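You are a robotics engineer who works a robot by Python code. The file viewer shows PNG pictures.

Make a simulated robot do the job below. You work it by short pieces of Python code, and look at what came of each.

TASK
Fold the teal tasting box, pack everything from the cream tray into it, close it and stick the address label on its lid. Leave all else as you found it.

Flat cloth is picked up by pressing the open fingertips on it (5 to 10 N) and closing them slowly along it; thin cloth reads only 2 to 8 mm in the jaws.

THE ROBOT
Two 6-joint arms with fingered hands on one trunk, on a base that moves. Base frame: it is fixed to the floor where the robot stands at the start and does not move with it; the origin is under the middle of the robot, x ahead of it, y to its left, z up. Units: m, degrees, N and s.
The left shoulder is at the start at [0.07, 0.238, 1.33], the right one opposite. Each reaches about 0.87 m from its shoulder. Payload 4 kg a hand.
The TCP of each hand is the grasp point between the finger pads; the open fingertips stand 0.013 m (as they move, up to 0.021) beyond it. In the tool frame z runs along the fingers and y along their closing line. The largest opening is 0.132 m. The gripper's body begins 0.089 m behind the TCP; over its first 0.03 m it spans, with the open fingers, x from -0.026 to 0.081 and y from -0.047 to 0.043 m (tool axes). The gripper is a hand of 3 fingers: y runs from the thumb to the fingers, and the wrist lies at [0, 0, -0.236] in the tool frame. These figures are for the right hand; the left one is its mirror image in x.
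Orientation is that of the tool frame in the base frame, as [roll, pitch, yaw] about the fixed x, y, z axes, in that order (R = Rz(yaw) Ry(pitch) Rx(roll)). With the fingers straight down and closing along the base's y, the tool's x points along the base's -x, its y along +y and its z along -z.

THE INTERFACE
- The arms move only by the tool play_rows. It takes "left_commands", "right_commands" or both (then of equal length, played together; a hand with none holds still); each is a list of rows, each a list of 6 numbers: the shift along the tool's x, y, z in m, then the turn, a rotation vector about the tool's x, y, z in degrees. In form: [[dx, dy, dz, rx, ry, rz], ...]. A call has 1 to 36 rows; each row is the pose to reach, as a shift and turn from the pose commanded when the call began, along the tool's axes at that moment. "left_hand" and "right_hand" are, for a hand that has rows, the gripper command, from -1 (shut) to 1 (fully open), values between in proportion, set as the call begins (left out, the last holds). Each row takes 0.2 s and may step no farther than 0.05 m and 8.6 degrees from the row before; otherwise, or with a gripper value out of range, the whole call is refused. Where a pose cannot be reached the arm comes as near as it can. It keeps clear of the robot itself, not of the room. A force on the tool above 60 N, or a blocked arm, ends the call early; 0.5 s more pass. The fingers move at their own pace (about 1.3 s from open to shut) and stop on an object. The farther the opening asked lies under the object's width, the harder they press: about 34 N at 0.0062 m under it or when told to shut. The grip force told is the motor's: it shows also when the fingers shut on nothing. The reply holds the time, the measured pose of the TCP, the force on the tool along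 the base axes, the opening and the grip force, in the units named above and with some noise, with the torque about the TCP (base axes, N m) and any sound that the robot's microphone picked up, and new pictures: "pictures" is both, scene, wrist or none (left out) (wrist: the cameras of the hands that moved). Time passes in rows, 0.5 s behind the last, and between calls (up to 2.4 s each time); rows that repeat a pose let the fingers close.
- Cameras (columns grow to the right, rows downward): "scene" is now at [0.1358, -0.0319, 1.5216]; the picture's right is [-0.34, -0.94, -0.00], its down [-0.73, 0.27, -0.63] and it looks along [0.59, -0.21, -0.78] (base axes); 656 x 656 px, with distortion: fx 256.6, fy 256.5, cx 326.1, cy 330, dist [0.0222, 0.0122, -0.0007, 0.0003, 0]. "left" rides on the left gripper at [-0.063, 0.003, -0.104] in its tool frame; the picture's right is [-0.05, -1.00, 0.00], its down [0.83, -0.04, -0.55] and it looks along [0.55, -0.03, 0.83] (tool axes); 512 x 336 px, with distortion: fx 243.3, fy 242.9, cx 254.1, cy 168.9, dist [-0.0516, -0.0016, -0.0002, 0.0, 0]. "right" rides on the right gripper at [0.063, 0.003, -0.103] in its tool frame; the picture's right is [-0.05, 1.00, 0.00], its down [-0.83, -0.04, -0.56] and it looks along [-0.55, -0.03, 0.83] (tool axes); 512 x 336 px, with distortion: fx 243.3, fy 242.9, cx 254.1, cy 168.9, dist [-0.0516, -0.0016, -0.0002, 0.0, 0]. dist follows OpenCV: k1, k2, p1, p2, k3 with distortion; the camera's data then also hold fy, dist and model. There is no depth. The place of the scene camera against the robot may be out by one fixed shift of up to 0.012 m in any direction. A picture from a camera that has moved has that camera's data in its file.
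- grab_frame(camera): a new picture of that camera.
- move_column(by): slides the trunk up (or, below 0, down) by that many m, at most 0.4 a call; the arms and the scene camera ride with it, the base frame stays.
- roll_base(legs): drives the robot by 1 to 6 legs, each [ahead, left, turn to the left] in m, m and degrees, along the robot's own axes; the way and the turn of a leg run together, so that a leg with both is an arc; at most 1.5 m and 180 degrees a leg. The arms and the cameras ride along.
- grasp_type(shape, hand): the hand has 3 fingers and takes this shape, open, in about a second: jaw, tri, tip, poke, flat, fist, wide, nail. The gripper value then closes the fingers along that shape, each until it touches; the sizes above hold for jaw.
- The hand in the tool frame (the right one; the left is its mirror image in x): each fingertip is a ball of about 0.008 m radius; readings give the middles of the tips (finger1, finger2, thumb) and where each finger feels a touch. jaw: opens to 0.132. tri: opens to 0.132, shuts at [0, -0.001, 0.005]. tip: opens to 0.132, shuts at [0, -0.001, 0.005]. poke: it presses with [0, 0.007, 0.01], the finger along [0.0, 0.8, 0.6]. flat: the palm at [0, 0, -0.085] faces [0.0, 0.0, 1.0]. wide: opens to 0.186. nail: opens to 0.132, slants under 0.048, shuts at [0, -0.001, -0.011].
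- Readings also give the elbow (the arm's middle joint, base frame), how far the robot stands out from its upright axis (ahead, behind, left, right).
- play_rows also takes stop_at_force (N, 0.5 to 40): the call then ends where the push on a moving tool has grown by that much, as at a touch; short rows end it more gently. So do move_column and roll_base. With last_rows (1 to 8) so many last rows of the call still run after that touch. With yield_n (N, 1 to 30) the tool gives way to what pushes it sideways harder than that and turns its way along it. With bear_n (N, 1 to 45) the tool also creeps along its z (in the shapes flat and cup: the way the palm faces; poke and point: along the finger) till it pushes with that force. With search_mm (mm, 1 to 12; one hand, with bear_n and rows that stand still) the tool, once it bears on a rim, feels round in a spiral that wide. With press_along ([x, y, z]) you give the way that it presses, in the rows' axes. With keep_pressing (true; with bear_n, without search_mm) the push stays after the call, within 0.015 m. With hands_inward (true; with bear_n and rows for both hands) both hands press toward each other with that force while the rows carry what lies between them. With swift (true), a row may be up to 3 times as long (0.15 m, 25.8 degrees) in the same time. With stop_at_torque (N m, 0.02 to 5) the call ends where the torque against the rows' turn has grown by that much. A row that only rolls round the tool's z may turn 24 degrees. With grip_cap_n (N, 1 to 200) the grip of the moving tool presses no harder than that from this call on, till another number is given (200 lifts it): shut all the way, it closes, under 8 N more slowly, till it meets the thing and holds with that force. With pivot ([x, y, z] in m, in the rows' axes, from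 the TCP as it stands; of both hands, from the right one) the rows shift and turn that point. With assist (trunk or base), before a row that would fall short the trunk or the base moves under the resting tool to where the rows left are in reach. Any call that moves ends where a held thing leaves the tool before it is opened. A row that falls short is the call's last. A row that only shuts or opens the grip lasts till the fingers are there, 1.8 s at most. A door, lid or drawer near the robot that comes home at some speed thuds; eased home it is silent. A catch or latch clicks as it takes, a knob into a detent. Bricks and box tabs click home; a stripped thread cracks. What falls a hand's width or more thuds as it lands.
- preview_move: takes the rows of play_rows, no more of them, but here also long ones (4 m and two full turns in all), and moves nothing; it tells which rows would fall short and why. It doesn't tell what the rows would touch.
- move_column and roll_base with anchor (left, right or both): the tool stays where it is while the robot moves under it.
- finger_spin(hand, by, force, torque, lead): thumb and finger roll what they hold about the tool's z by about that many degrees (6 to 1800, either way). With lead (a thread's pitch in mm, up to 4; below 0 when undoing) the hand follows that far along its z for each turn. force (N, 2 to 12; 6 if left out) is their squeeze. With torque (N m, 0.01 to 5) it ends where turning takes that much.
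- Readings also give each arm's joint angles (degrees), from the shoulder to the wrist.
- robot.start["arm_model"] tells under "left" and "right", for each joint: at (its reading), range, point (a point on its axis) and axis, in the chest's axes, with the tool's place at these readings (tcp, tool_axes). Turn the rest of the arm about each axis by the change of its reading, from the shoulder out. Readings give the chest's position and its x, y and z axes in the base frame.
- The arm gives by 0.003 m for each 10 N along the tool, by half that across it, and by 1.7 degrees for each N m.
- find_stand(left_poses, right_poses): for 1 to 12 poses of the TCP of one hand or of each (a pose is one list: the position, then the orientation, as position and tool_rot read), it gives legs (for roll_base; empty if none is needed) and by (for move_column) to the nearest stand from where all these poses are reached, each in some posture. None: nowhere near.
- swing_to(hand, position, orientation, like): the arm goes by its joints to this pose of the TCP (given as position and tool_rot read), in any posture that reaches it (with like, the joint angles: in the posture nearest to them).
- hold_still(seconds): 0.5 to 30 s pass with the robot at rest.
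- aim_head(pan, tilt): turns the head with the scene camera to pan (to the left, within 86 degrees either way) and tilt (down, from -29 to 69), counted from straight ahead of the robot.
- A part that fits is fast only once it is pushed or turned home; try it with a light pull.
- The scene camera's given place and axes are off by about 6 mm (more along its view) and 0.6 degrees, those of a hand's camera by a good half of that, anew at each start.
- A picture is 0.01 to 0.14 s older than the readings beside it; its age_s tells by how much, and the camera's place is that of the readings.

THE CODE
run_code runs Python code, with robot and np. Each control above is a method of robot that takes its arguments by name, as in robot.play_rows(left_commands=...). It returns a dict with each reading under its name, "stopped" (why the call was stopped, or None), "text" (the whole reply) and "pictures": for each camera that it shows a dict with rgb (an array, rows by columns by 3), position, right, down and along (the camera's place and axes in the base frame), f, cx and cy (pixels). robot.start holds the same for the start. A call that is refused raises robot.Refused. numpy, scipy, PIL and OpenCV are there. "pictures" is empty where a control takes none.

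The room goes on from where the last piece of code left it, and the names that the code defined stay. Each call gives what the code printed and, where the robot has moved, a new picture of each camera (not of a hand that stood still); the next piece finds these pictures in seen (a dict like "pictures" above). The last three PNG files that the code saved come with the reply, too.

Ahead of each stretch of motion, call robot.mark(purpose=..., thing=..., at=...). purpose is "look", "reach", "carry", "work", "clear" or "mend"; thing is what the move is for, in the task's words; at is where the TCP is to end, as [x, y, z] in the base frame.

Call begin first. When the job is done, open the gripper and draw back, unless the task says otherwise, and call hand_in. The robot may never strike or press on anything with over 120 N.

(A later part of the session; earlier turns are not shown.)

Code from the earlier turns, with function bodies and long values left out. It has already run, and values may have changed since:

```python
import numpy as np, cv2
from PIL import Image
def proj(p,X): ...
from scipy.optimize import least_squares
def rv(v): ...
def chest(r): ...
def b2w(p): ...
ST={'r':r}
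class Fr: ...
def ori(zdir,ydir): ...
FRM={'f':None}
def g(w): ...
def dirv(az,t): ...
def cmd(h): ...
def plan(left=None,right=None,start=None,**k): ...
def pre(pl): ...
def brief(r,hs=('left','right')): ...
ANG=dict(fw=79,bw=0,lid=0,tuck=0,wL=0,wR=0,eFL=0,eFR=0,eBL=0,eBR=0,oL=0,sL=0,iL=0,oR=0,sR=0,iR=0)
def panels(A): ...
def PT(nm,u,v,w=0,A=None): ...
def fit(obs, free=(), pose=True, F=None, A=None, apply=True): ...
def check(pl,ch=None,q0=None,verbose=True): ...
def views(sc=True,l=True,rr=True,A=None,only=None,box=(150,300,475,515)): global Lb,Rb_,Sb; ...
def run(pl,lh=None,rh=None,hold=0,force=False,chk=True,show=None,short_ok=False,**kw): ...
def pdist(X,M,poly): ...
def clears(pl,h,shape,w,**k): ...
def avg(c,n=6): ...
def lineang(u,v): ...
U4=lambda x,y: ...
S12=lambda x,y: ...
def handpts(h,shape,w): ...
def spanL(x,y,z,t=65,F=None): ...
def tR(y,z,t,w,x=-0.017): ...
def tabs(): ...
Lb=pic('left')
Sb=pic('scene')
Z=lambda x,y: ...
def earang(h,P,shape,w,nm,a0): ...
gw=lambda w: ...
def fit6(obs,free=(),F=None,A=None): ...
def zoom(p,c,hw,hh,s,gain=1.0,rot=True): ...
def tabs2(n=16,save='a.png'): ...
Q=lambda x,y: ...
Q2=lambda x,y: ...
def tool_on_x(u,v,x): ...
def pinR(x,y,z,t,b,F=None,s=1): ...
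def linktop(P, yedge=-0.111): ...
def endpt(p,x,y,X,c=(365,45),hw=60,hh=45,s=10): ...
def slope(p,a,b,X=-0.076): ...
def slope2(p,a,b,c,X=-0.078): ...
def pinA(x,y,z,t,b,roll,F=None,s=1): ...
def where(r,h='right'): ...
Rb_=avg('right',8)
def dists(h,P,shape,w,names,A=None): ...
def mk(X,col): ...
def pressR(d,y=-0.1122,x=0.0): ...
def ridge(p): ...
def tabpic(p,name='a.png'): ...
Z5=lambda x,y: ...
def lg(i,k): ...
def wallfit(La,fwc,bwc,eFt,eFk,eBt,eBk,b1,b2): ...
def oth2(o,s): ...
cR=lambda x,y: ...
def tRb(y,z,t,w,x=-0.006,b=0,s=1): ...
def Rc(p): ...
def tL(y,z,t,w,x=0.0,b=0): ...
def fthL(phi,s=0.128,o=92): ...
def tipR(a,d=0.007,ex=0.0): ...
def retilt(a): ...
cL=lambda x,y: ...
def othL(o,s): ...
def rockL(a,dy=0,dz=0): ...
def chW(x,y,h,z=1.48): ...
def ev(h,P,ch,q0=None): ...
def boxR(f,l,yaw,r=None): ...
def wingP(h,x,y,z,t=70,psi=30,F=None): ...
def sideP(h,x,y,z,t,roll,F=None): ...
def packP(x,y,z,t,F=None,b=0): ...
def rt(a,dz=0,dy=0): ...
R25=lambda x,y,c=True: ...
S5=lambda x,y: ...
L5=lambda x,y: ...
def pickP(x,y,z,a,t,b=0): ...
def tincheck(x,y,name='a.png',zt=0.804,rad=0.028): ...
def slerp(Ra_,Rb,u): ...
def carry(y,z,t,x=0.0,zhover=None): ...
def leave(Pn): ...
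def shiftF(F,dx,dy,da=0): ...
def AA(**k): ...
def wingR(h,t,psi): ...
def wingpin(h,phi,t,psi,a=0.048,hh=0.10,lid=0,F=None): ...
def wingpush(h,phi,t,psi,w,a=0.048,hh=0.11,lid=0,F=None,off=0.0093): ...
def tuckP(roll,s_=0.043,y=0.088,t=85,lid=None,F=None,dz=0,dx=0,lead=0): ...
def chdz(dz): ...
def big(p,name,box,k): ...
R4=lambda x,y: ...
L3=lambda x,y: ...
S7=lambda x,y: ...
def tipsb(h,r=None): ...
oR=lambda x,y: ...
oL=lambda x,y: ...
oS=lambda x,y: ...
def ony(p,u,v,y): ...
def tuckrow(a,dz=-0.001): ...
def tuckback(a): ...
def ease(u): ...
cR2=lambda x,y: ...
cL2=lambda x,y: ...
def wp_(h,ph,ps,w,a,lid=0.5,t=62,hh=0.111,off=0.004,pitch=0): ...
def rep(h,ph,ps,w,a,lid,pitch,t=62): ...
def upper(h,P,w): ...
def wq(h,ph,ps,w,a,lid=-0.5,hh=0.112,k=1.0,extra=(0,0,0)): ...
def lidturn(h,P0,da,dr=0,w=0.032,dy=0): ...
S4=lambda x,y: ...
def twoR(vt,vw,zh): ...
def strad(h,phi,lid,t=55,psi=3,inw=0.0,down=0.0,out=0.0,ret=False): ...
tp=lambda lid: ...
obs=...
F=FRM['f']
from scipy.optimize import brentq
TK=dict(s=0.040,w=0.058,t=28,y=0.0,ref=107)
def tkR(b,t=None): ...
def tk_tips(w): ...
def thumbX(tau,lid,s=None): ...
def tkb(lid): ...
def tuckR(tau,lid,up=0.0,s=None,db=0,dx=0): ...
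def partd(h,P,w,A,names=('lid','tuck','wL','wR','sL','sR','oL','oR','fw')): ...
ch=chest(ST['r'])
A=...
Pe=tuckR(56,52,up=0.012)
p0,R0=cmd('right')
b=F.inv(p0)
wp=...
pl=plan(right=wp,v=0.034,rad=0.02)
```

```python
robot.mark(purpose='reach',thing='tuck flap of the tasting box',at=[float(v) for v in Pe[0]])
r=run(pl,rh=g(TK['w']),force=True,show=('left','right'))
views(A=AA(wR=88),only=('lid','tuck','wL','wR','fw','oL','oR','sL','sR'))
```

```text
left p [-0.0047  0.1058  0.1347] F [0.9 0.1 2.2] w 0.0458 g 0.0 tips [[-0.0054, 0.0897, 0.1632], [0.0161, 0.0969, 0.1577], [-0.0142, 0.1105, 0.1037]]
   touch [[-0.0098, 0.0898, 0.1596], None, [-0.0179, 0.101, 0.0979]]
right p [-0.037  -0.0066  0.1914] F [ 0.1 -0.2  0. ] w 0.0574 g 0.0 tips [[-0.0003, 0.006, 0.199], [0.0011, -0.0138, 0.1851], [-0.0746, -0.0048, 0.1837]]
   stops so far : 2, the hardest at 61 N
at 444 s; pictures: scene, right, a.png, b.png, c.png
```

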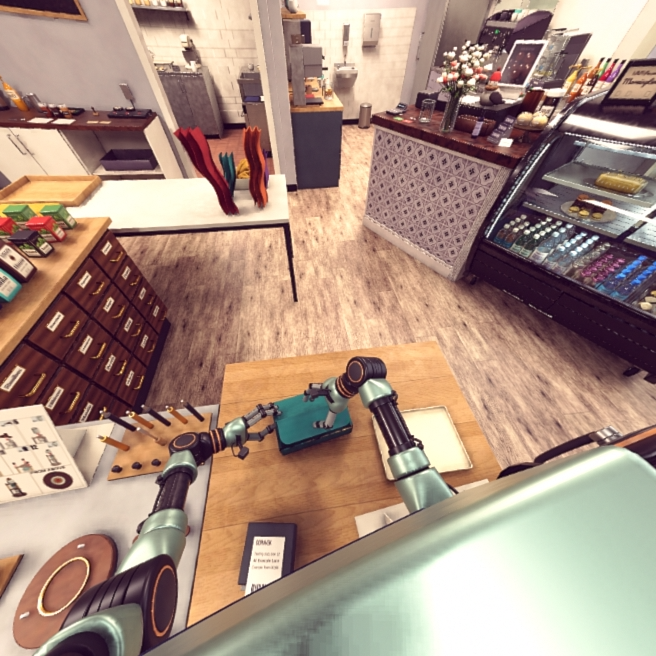

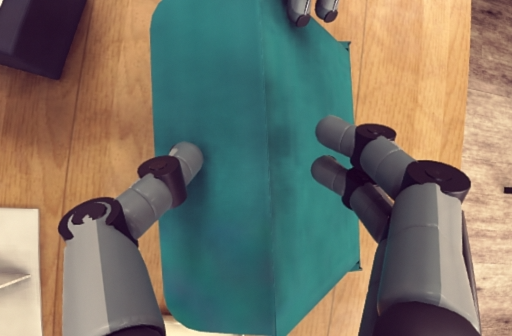

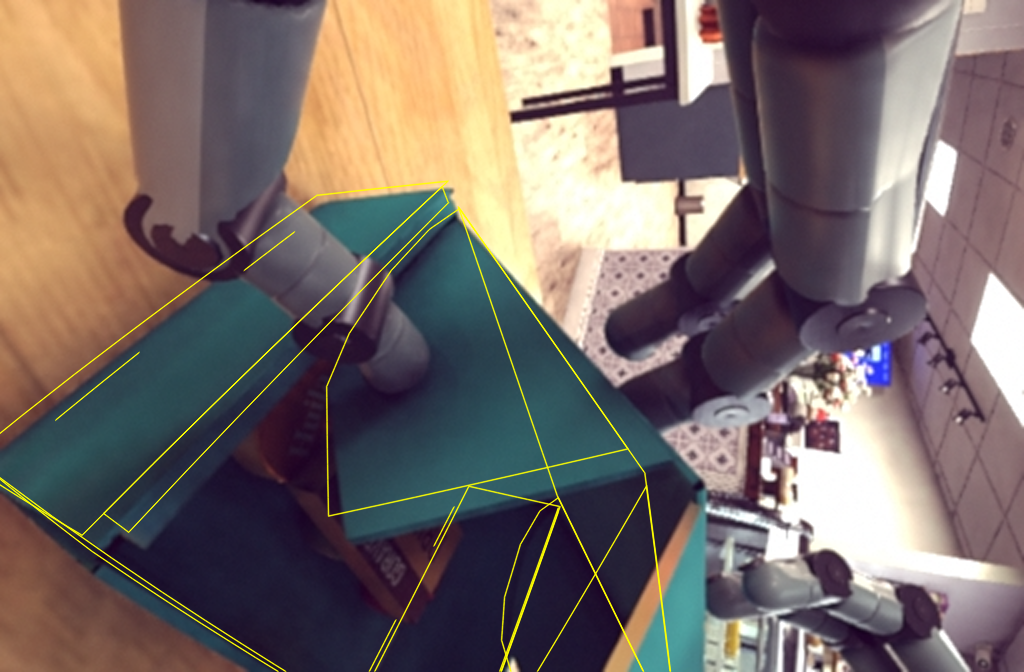

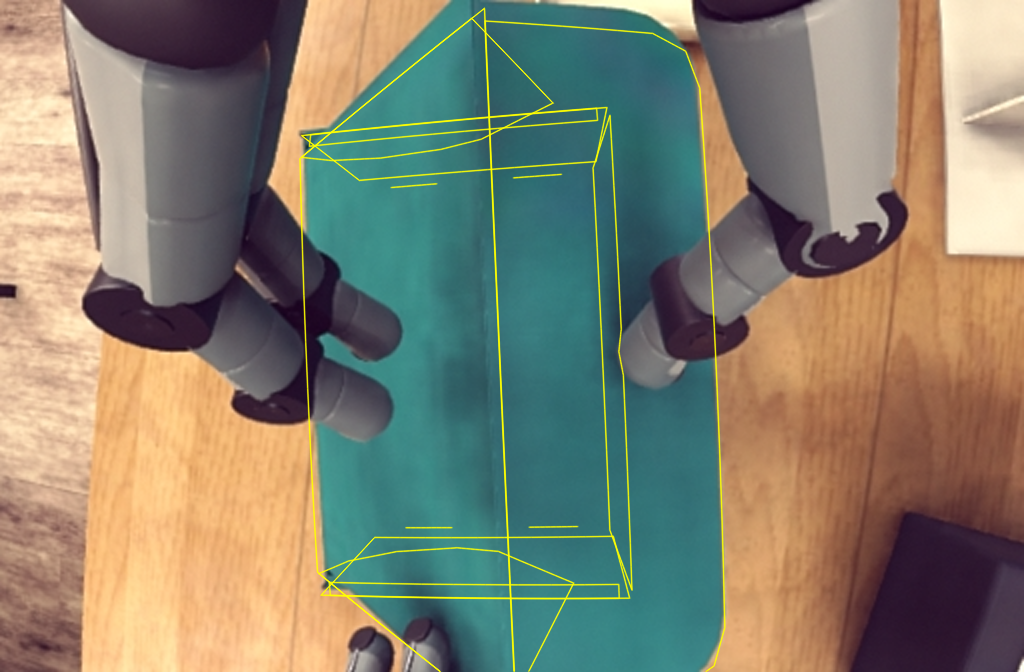

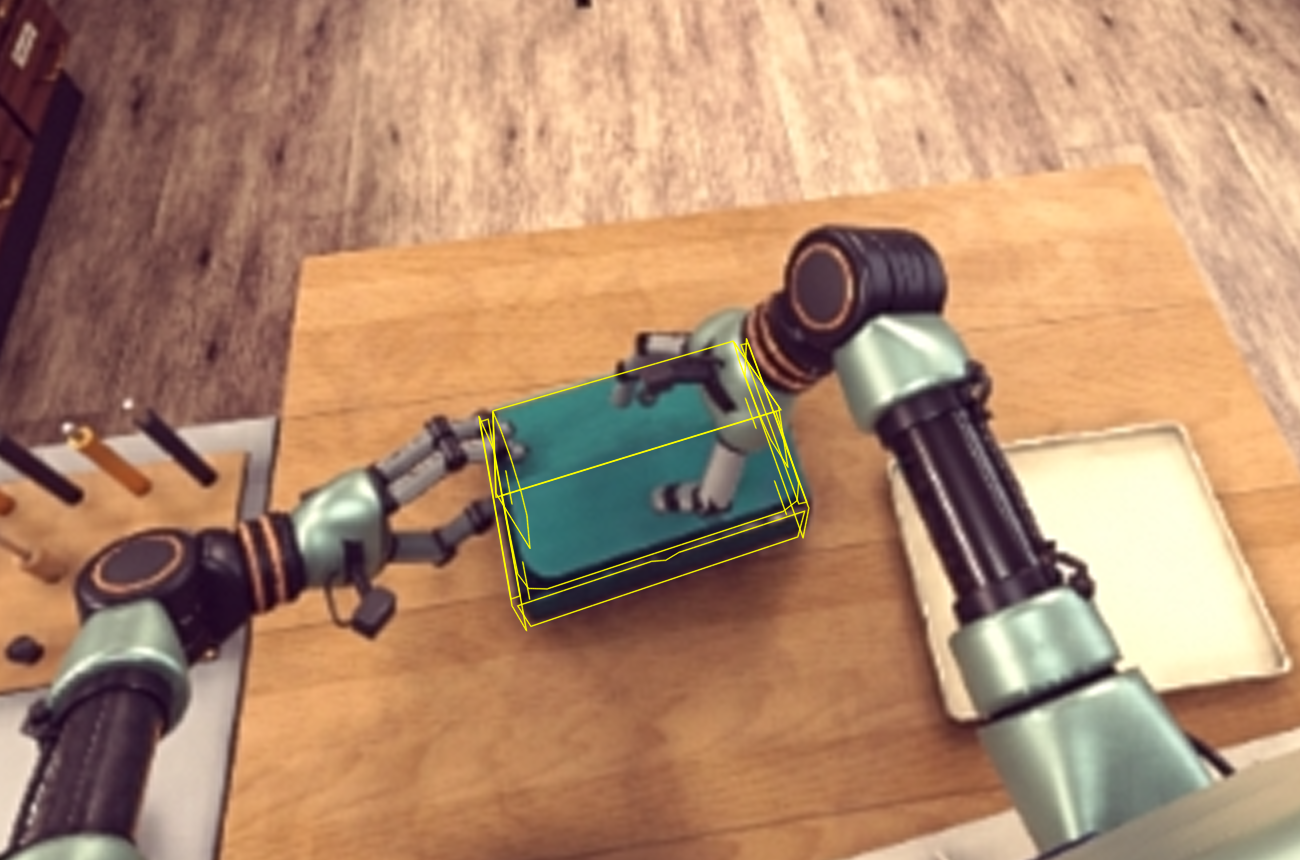

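```python
def fit2(obs,lines,free,A=None,apply=False,prior=0.05):
    F=FRM['f'];A=dict(A or ANG)
    def un(x):
        F2=Fr(F.p([x[0],x[1],0]),F.yaw+x[2]*100);A2=dict(A)
        for i,k in enumerate(free): A2[k]=A[k]+x[3+i]*100
        return F2,A2
    def f(x):
        F2,A2=un(x);o=[proj(p,F2.p(PT(nm,*ab,A=A2)))[0]-np.array(uv) for p,uv,nm,ab in obs]
        for p,uv,nm,a,b in lines:
            X=np.array([F2.p(PT(nm,*(np.array(a)*(1-u)+np.array(b)*u),A=A2)) for u in np.linspace(0,1,25)]);Q=proj(p,X);i=min(np.linalg.norm(Q-uv,axis=1).argmin(),23)
            d=Q[i+1]-Q[i];d/=np.linalg.norm(d);v=np.array(uv)-Q[i];o.append([d[0]*v[1]-d[1]*v[0],0])
        return np.r_[np.concatenate(o),x*prior]
    s=least_squares(f,np.zeros(3+len(free)));F2,A2=un(s.x)
    print('shift',s.x[:2].round(4),'dyaw %.1f'%(s.x[2]*100),{k:round(A2[k],1) for k in free},'res',s.fun[:2*(len(obs)+len(lines))].reshape(-1,2).round(1).tolist(),'W',b2w(F2.o)[:2],round(F2.yaw+9,1))
    if apply: FRM['f']=F2;ANG.update({k:A2[k] for k in free})
    return F2
obs=[(Lb,cL2(95,572),'fw',(.074,-.112)),(Lb,cL2(452,189),'oL',(.077,-.078,-.001)),(Lb,cL2(350,540),'wL',(.0625,-.118)),(Lb,cL2(700,489),'lid',(.150,.107)),
     (Rb_,cR2(300,130),'oR',(.077,.078,-.001)),(Rb_,cR2(324,588),'oL',(.077,-.078,-.001)),(Rb_,cR2(470,1),'lid',(.150,-.107))]
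lines=[(Rb_,cR2(490,400),'lid',(.150,-.1,-.001),(.150,.1,-.001)),(Rb_,cR2(504,650),'lid',(.150,-.1,-.001),(.150,.1,-.001)),(Rb_,cR2(717,450),'tuck',(.068,-.08),(.068,.08)),(Rb_,cR2(704,150),'tuck',(.068,-.08),(.068,.08)),(Lb,cL2(620,665),'tuck',(0,.103),(.053,.103)),(Rb_,cR2(600,6),'tuck',(0,-.103),(.053,-.103))]
Fn=fit2(obs,lines,('wL','lid','tuck'),apply=True);F=FRM['f']
brief(ST['r'])
M=np.linalg.inv(panels(ANG)['lid'][0]);print([np.round((M@np.r_[F.inv(x),1])[:3],4) for x in tipsb('left')])
M=np.linalg.inv(panels(ANG)['tuck'][0]);print([np.round((M@np.r_[F.inv(x),1])[:3],4) for x in tipsb('right')])
```

```text
shift [-0.0044 -0.001 ] dyaw -0.1 {'wL': np.float64(98.6), 'lid': np.float64(48.3), 'tuck': np.float64(54.6)} res [[0.8, -5.9], [-1.3, -0.2], [-2.7, 3.5], [2.6, 0.7], [1.0, -0.7], [3.5, -6.6], [-1.3, 5.1], [-1.6, 0.0], [-3.1, 0.0], [2.9, 0.0], [1.8, 0.0], [-1.6, 0.0], [-2.4, 0.0]] W [0.4979 0.0082] 9.3
left p [-0.0005  0.1067  0.1347] F [0.9 0.1 2.2] w 0.0458 g 0.0 tips [[-0.0011, 0.0907, 0.1632], [0.0203, 0.0979, 0.1577], [-0.0101, 0.1114, 0.1037]]
   touch [[-0.0055, 0.0907, 0.1596], None, [-0.0137, 0.1019, 0.0979]]
right p [-0.0326 -0.0057  0.1914] F [ 0.1 -0.2  0. ] w 0.0574 g 0.0 tips [[0.004, 0.007, 0.199], [0.0055, -0.0128, 0.1851], [-0.0702, -0.004, 0.1837]]
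   stops so far : 2, the hardest at 61 N
[array([ 0.1177,  0.0907, -0.0057]), array([ 0.0985,  0.0979, -0.0168]), array([0.0827, 0.1114, 0.0431])]
[array([-0.0338,  0.007 , -0.013 ]), array([-0.0327, -0.0128,  0.0009]), array([ 0.042 , -0.004 , -0.0113])]
at 444 s; pictures: none, as the robot has not moved
```

```python
ANG['lid']=49.0;TK['ref']=110
seq=[(56,0.045),(65,0.0438),(76,0.0422),(87,0.0407),(97,0.0393),(105,0.0382),(110,0.0375)]
TK['s']=0.0375
pl={'right':[tuckR(t_,49.5,s=s_) for t_,s_ in seq]}
print([F.inv(p).round(4).tolist() for p,_ in pl['right']],tkb(49.5));check(pl)
robot.mark(purpose='work',thing='tuck flap of the tasting box: fold under and guide inside the front wall',at=[float(v) for v in tuckR(110,72)[0]])
r=run(pl,force=True,show=('left','right'));print(r['right_fingertips'])
views(A=AA(wR=88,tuck=104),only=('lid','tuck','wL','wR','fw','oL','oR','sL','sR'))
```

```text
[[-0.0375, -0.0063, 0.1809], [-0.0355, -0.0063, 0.1742], [-0.0318, -0.0063, 0.1669], [-0.027, -0.0063, 0.1605], [-0.0219, -0.0063, 0.1559], [-0.0173, -0.0063, 0.1529], [-0.0144, -0.0063, 0.1514]] 1.6682072970468729
right 7 rows ikerr 0.000 card 0.050 rods 0.352 q [  2.  -4.   0.  85.  29. -85.   0.] j2margin 5 j4min 85 |j5|max 29 |j6| 85-90 |j7|max 2
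left p [-0.0011  0.1071  0.1348] F [-0.4  0.2  1.3] w 0.0458 g 0.0 tips [[-0.0018, 0.091, 0.1632], [0.0197, 0.0982, 0.1578], [-0.0107, 0.113, 0.1049]]
   touch [None, None, [-0.0125, 0.101, 0.1002]]
right p [-0.0153 -0.007   0.1528] F [-3.2  0.6  4.5] w 0.0569 g 3.3 tips [[0.0168, 0.0056, 0.1569], [0.0205, -0.0141, 0.1438], [-0.0541, -0.0049, 0.1481]]
   touch [None, [0.021, -0.0135, 0.1347], [-0.0479, -0.005, 0.145]]
   stops so far : 2, the hardest at 61 N
[[0.0122, 0.0323, 0.0042], [-0.0115, 0.0355, 0.0047], [0.0, -0.0389, 0.0041]]
at 446 s; pictures: scene, right, a.png, b.png, c.png
```

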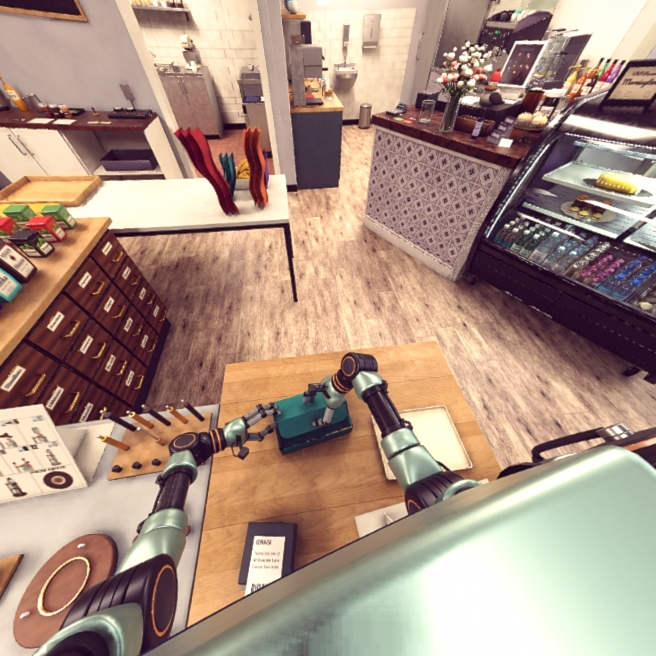

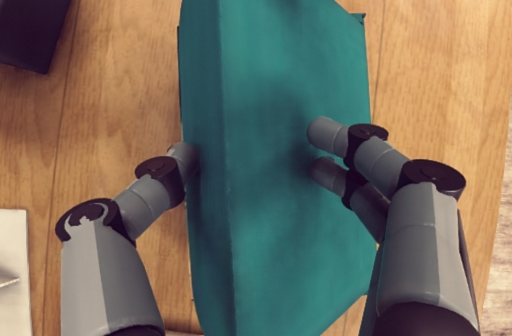

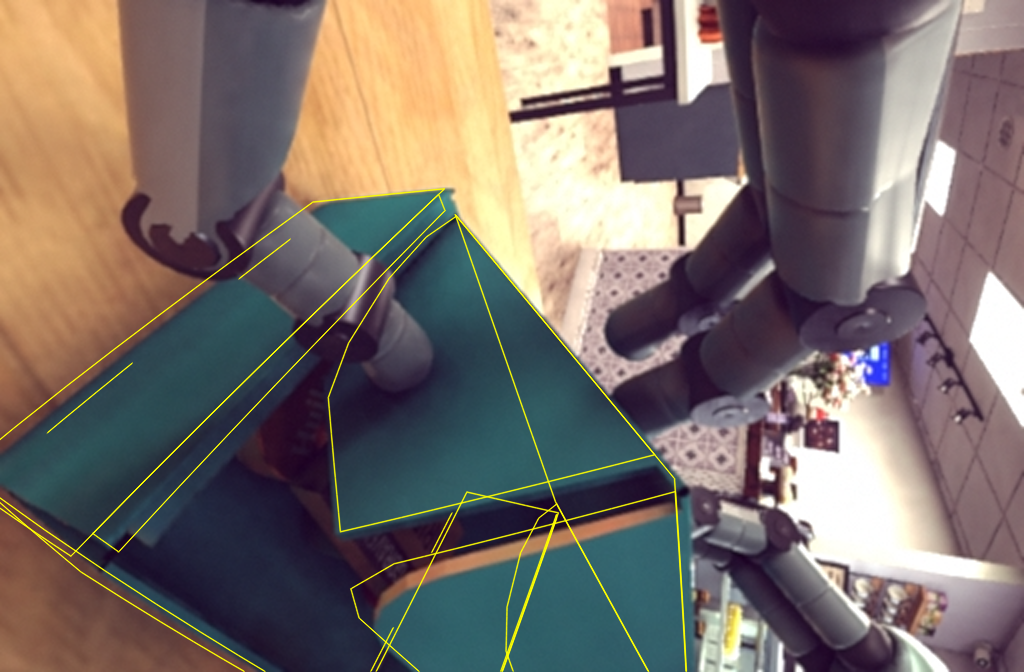

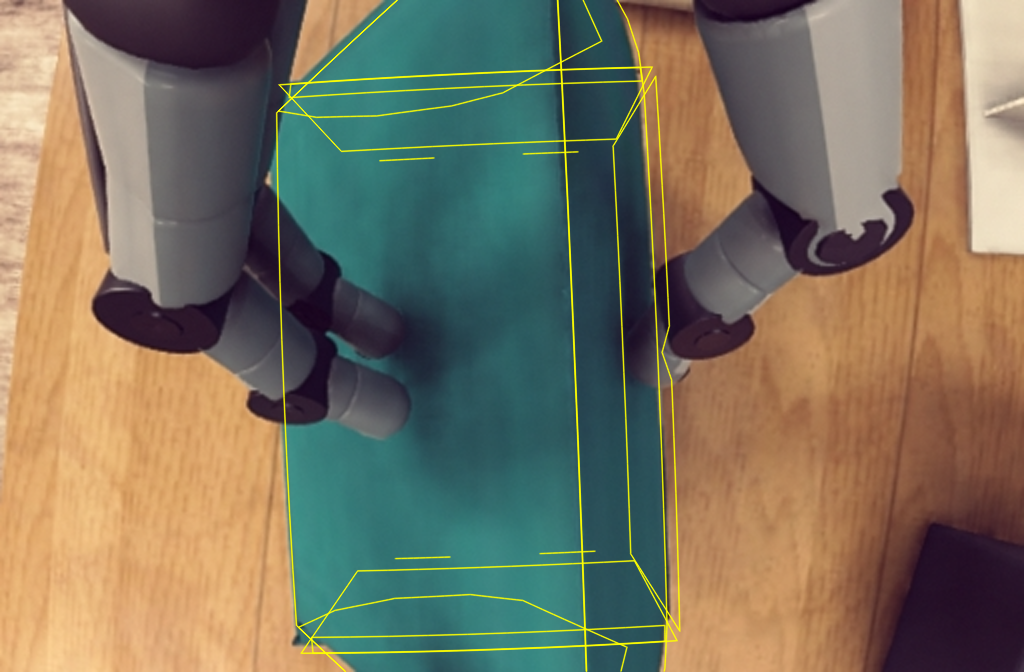

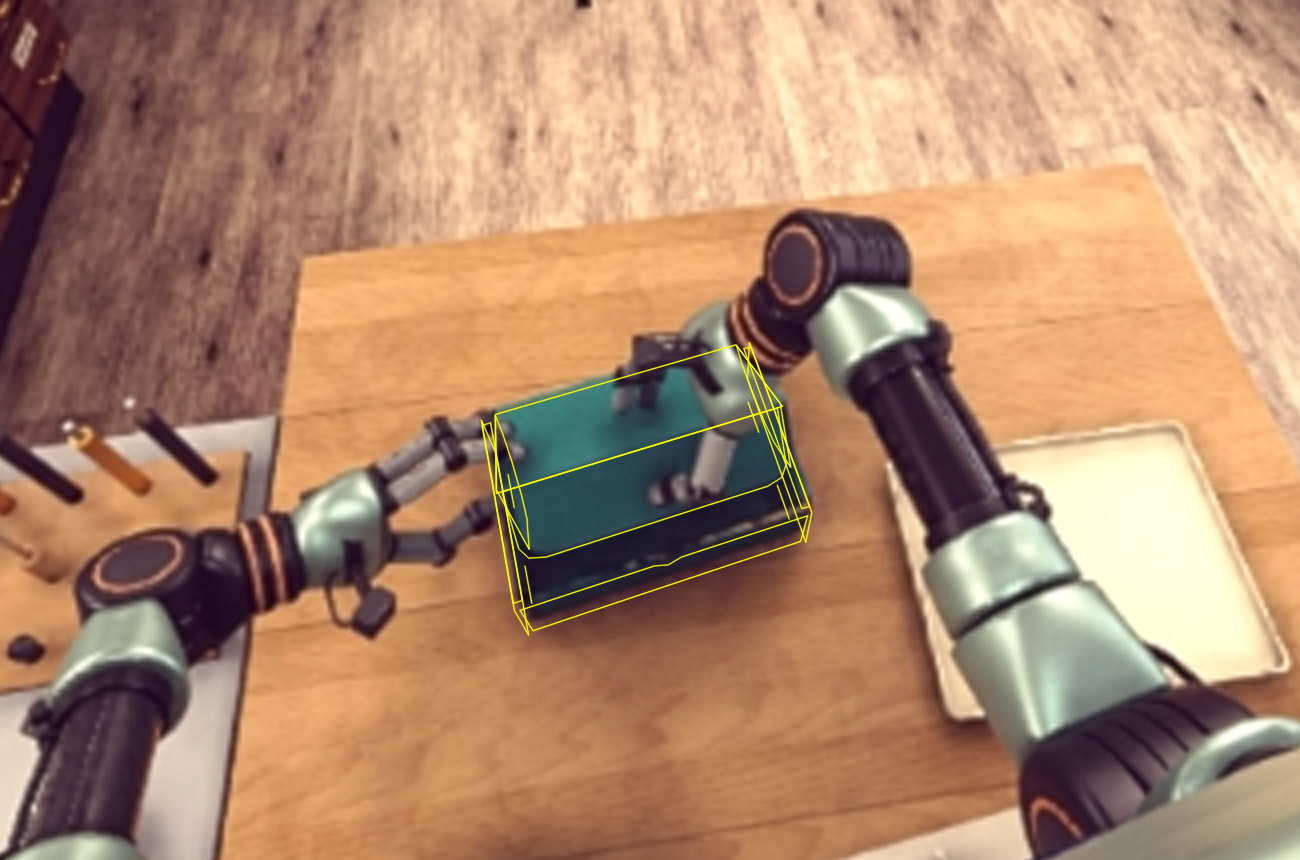

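```python
Hh=PT('lid',0,0);PR0=cmd('right')
def rigid(P,da,dr=0.0):
    F=FRM['f'];Q=rv([0,-da,0]);b=F.inv(P[0]);v=b-np.array([Hh[0],b[1],Hh[2]]);v2=Q@v*(1-dr/np.linalg.norm(v))
    return F.p(b+v2-v),F.R@Q@F.R.T@P[1]
rr=[rigid(PR0,da,dr) for da,dr in((0.5,0),(2,0.0004),(5,0.0008),(8,0.001),(10.5,0.001),(12,0.001))]
pL,RL=cmd('left');bl=F.inv(pL)
ll=plan(left=[(F.p(bl+[0,0.02,0.005]),RL),(F.p(bl+[-0.02,0.06,0.012]),RL)],n=6)['left']
pl={'left':ll,'right':rr};check(pl)
r=run(pl,rh=g(0.050),force=True);print(r['right_fingertips'])
views(A=AA(wR=88,wL=88,tuck=107,lid=61),only=('lid','tuck','wL','wR','fw','oL','oR','sL','sR'))
```

```text
left 6 rows ikerr 0.000 card 0.332 rods 0.136 q [   7.    7.    0.   55.   83.  -77. -101.] j2margin 11 j4min 47 |j5|max 83 |j6| 73-77 |j7|max 103
right 6 rows ikerr 0.000 card 0.043 rods 0.352 q [ -7.  -4.   0.  89.  30. -71.  -9.] j2margin 5 j4min 85 |j5|max 30 |j6| 71-84 |j7|max 9
left p [-0.019   0.1655  0.1471] F [ 0.5 -0.   0. ] w 0.045 g 0.0 tips [[-0.0197, 0.1495, 0.1756], [0.0018, 0.1566, 0.1701], [-0.0287, 0.1704, 0.1158]]
right p [-0.0278 -0.0063  0.1323] F [-2.1 -1.   5.7] w 0.0537 g 5.2 tips [[0.0006, 0.0076, 0.142], [0.0091, -0.0134, 0.131], [-0.0635, -0.0038, 0.1198]]
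   touch [None, [0.0104, -0.013, 0.1213], [-0.0552, -0.0046, 0.1196]]
   stops so far : 2, the hardest at 61 N
[[0.013, 0.0299, 0.0054], [-0.0115, 0.0355, 0.0047], [0.0001, -0.0376, 0.0043]]
at 448 s; pictures: scene, right, left, a.png, b.png, c.png
```

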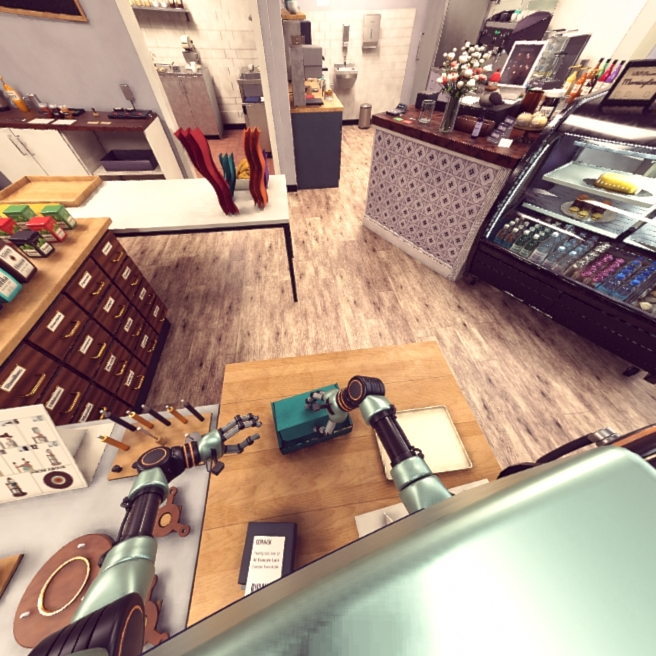

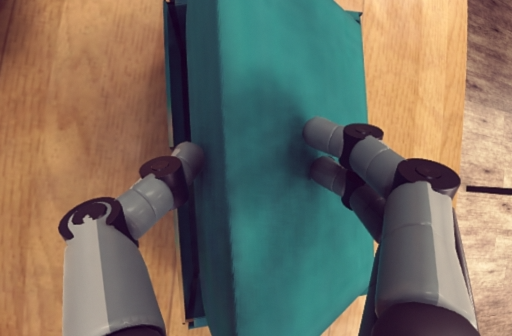

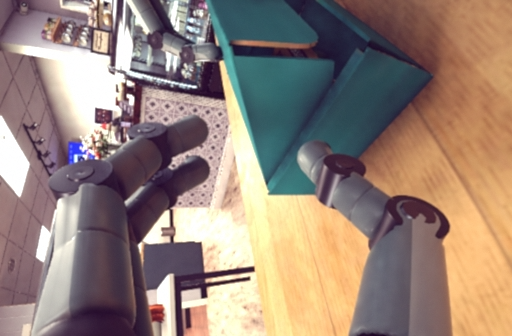

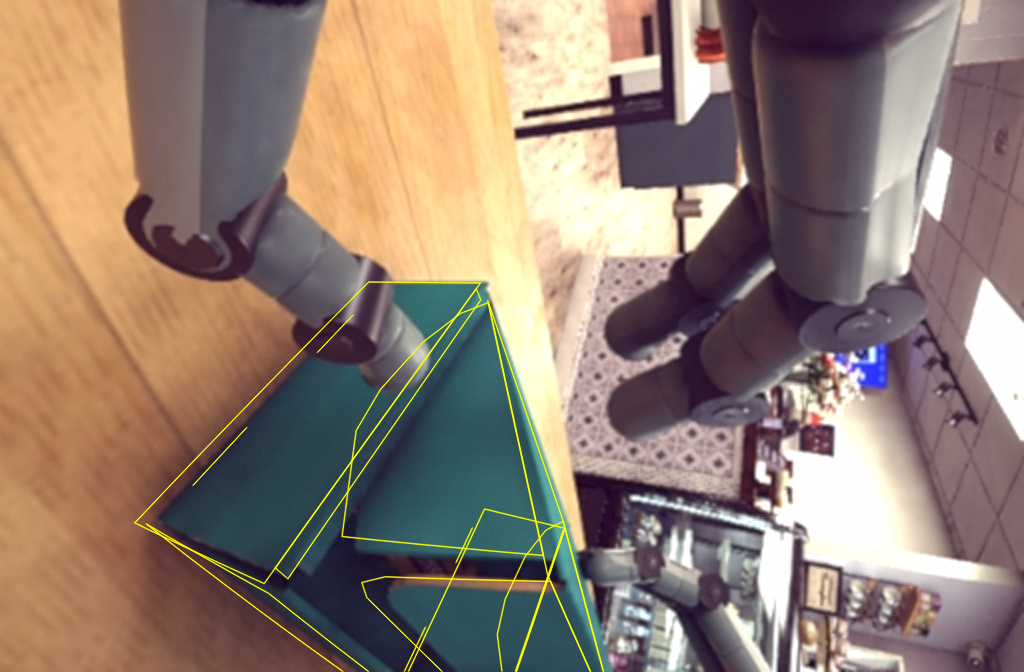

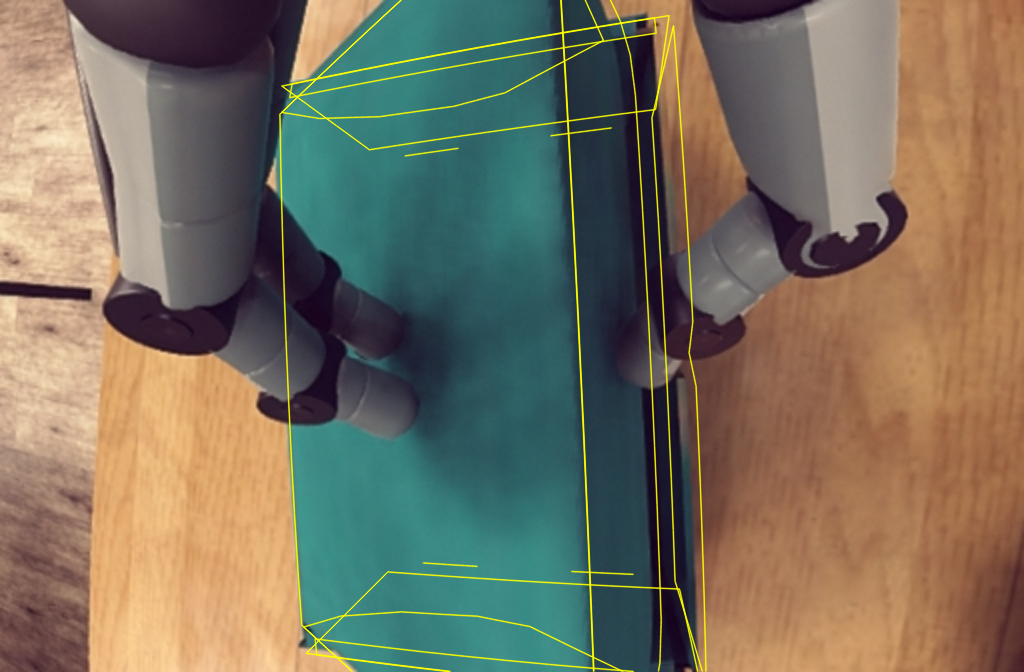

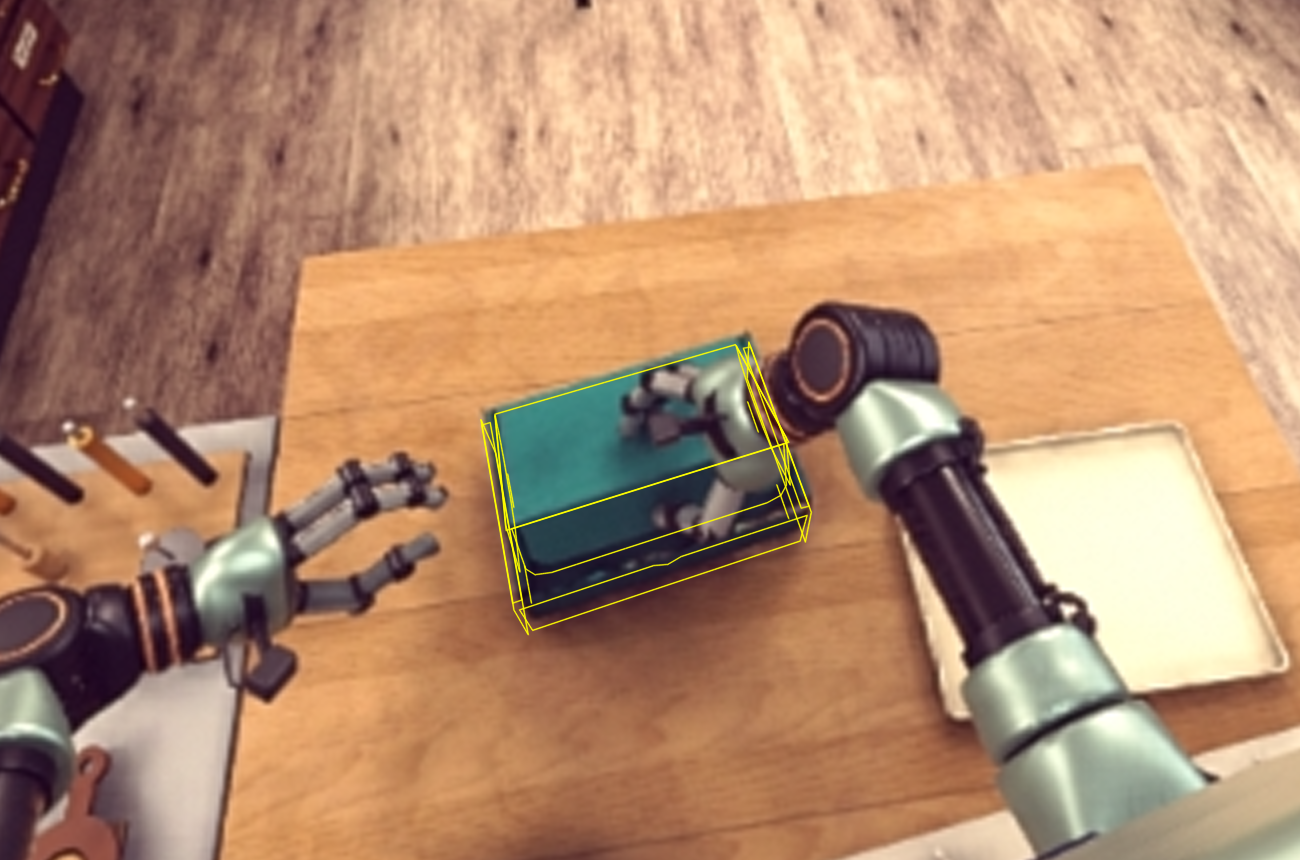

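```python
FRM['f']=shiftF(FRM['f'],0.004,0,0);F=FRM['f'];Hh=PT('lid',0,0);PR1=cmd('right')
rr=[rigid(PR1,da,dr) for da,dr in((1.5,0),(4.5,0.0003),(8,0.0005),(11,0.0005),(12.7,0.0005))]
pl={'right':rr};check(pl);print(partd('right',rr[-1],0.056,AA(lid=72,tuck=106,wL=88,wR=88)))
r=run(pl,force=True);print(r['right_fingertips'])
views(A=AA(wR=88,wL=88,tuck=105,lid=71),only=('lid','tuck','wL','wR','fw','oL','oR','sL','sR'))
```

```text
right 5 rows ikerr 0.000 card 0.027 rods 0.357 q [-13.  -5.   0.  87.  36. -54. -24.] j2margin 5 j4min 87 |j5|max 36 |j6| 54-69 |j7|max 24
lid-f10t 3, lid-f20t -6, tuck-th0t -2, fw-th0 3
right p [-0.0397 -0.0081  0.1059] F [-2.7  0.4  4.5] w 0.0521 g 4.9 tips [[-0.0148, 0.0046, 0.1209], [-0.0023, -0.0144, 0.1118], [-0.0701, -0.0059, 0.0874]]
   touch [None, [0.0006, -0.0148, 0.1051], [-0.0634, -0.0058, 0.0858]]
   stops so far : 2, the hardest at 61 N
[[0.0119, 0.029, 0.0052], [-0.0115, 0.0361, 0.0063], [0.0002, -0.0354, 0.0036]]
at 449 s; pictures: scene, right, a.png, b.png, c.png
```

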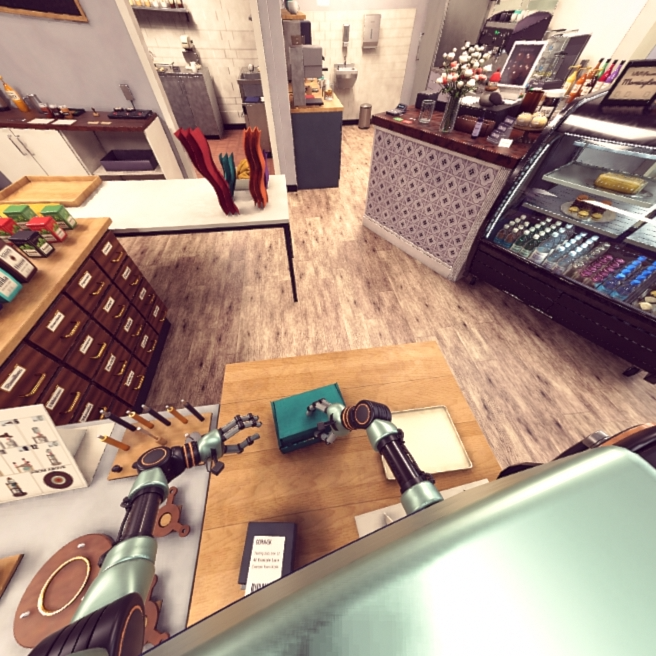

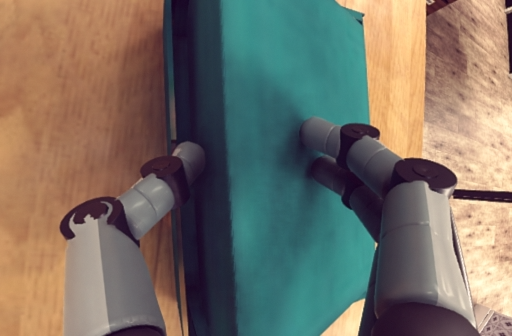

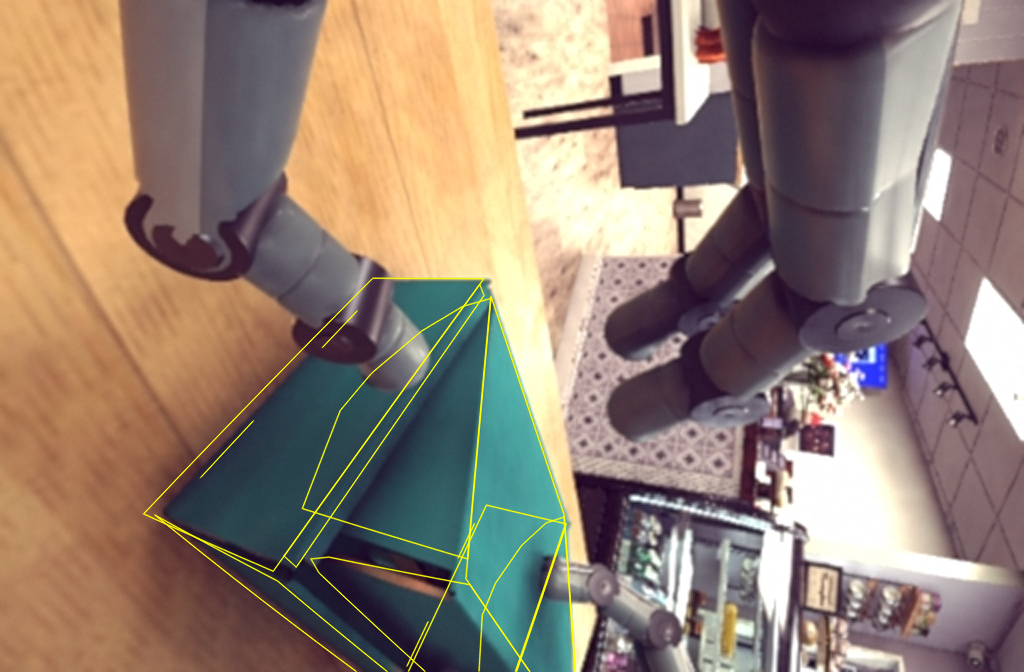

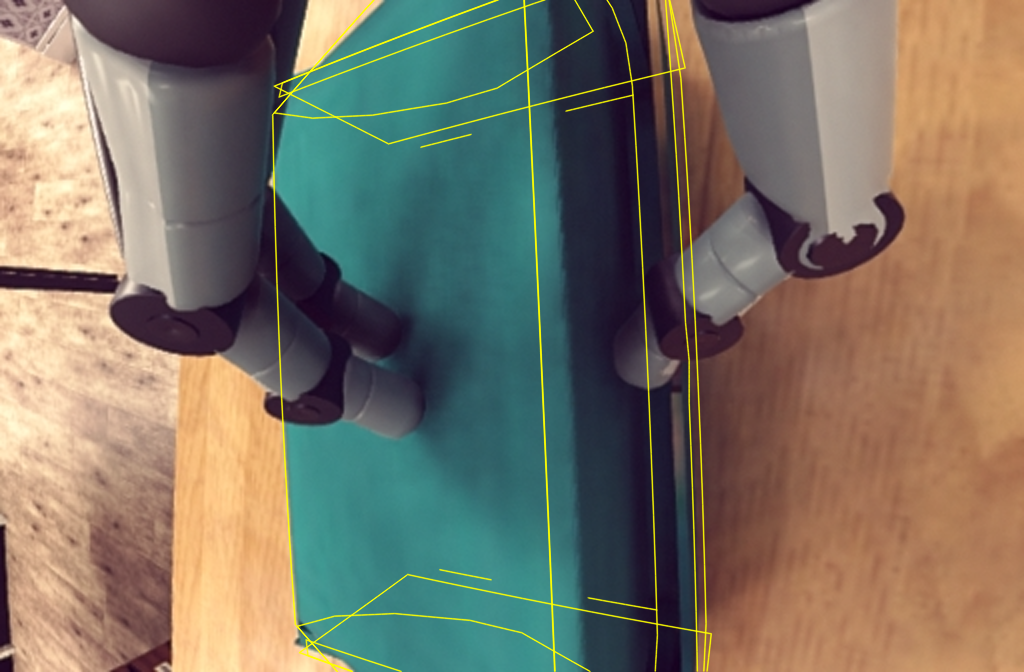

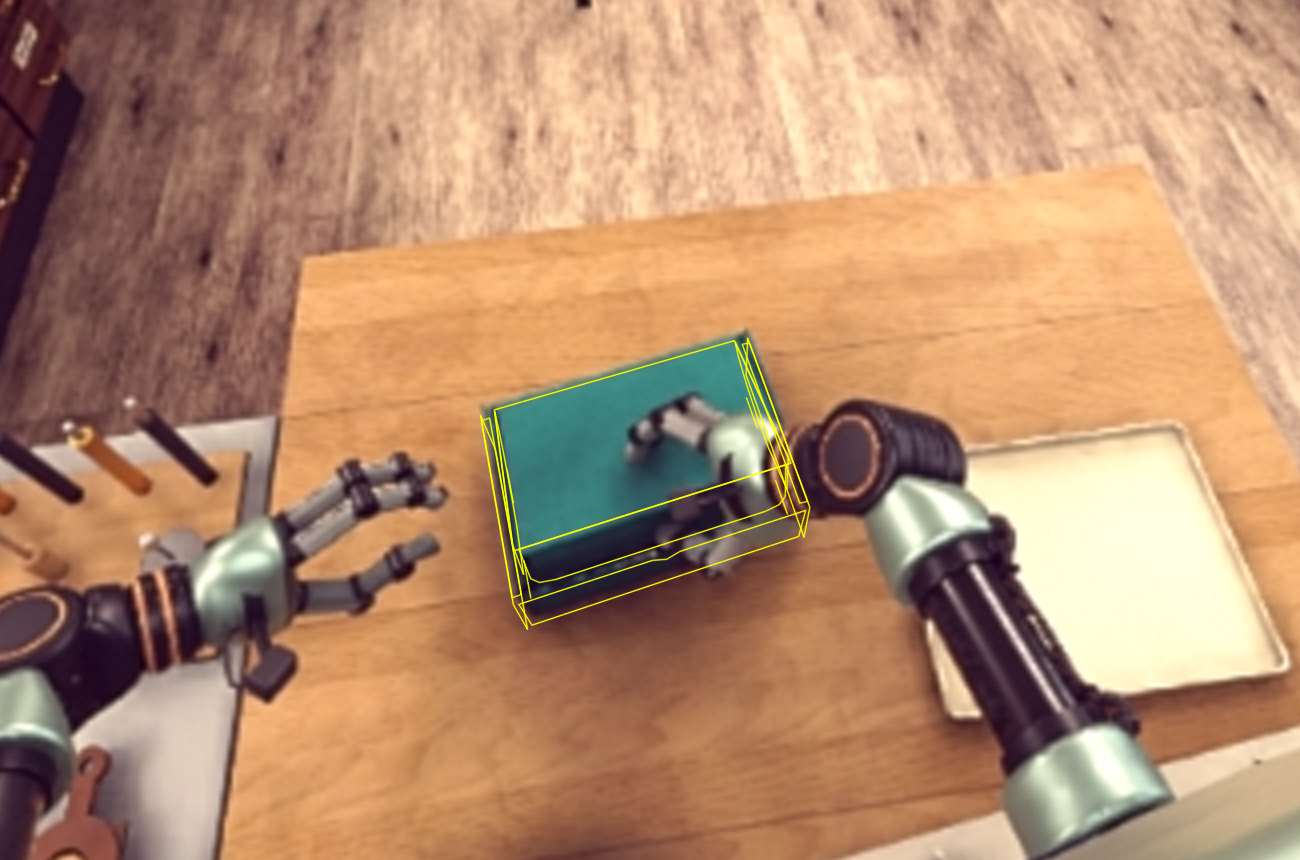

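```python
La=avg('left',4);Ra=avg('right',4);Sa=avg('scene',4)
def big(p,name,box,k,gain=1,gam=0.7,rot=0):
    im=Image.fromarray(p['rgb']).crop(box).resize(((box[2]-box[0])*k,(box[3]-box[1])*k),Image.BICUBIC)
    im=Image.fromarray((np.clip(np.array(im)/255.*gain,0,1)**gam*255).astype(np.uint8))
    (im.rotate(rot,expand=True) if rot else im).save(name)
big(La,'a.png',(220,0,450,210),5,gain=1.6,rot=-90);big(Ra,'b.png',(130,0,290,336),3,gain=2);big(Sa,'c.png',(260,370,380,470),9,gain=1.6)
```

```text
at 449 s; pictures: a.png, b.png, c.png
```

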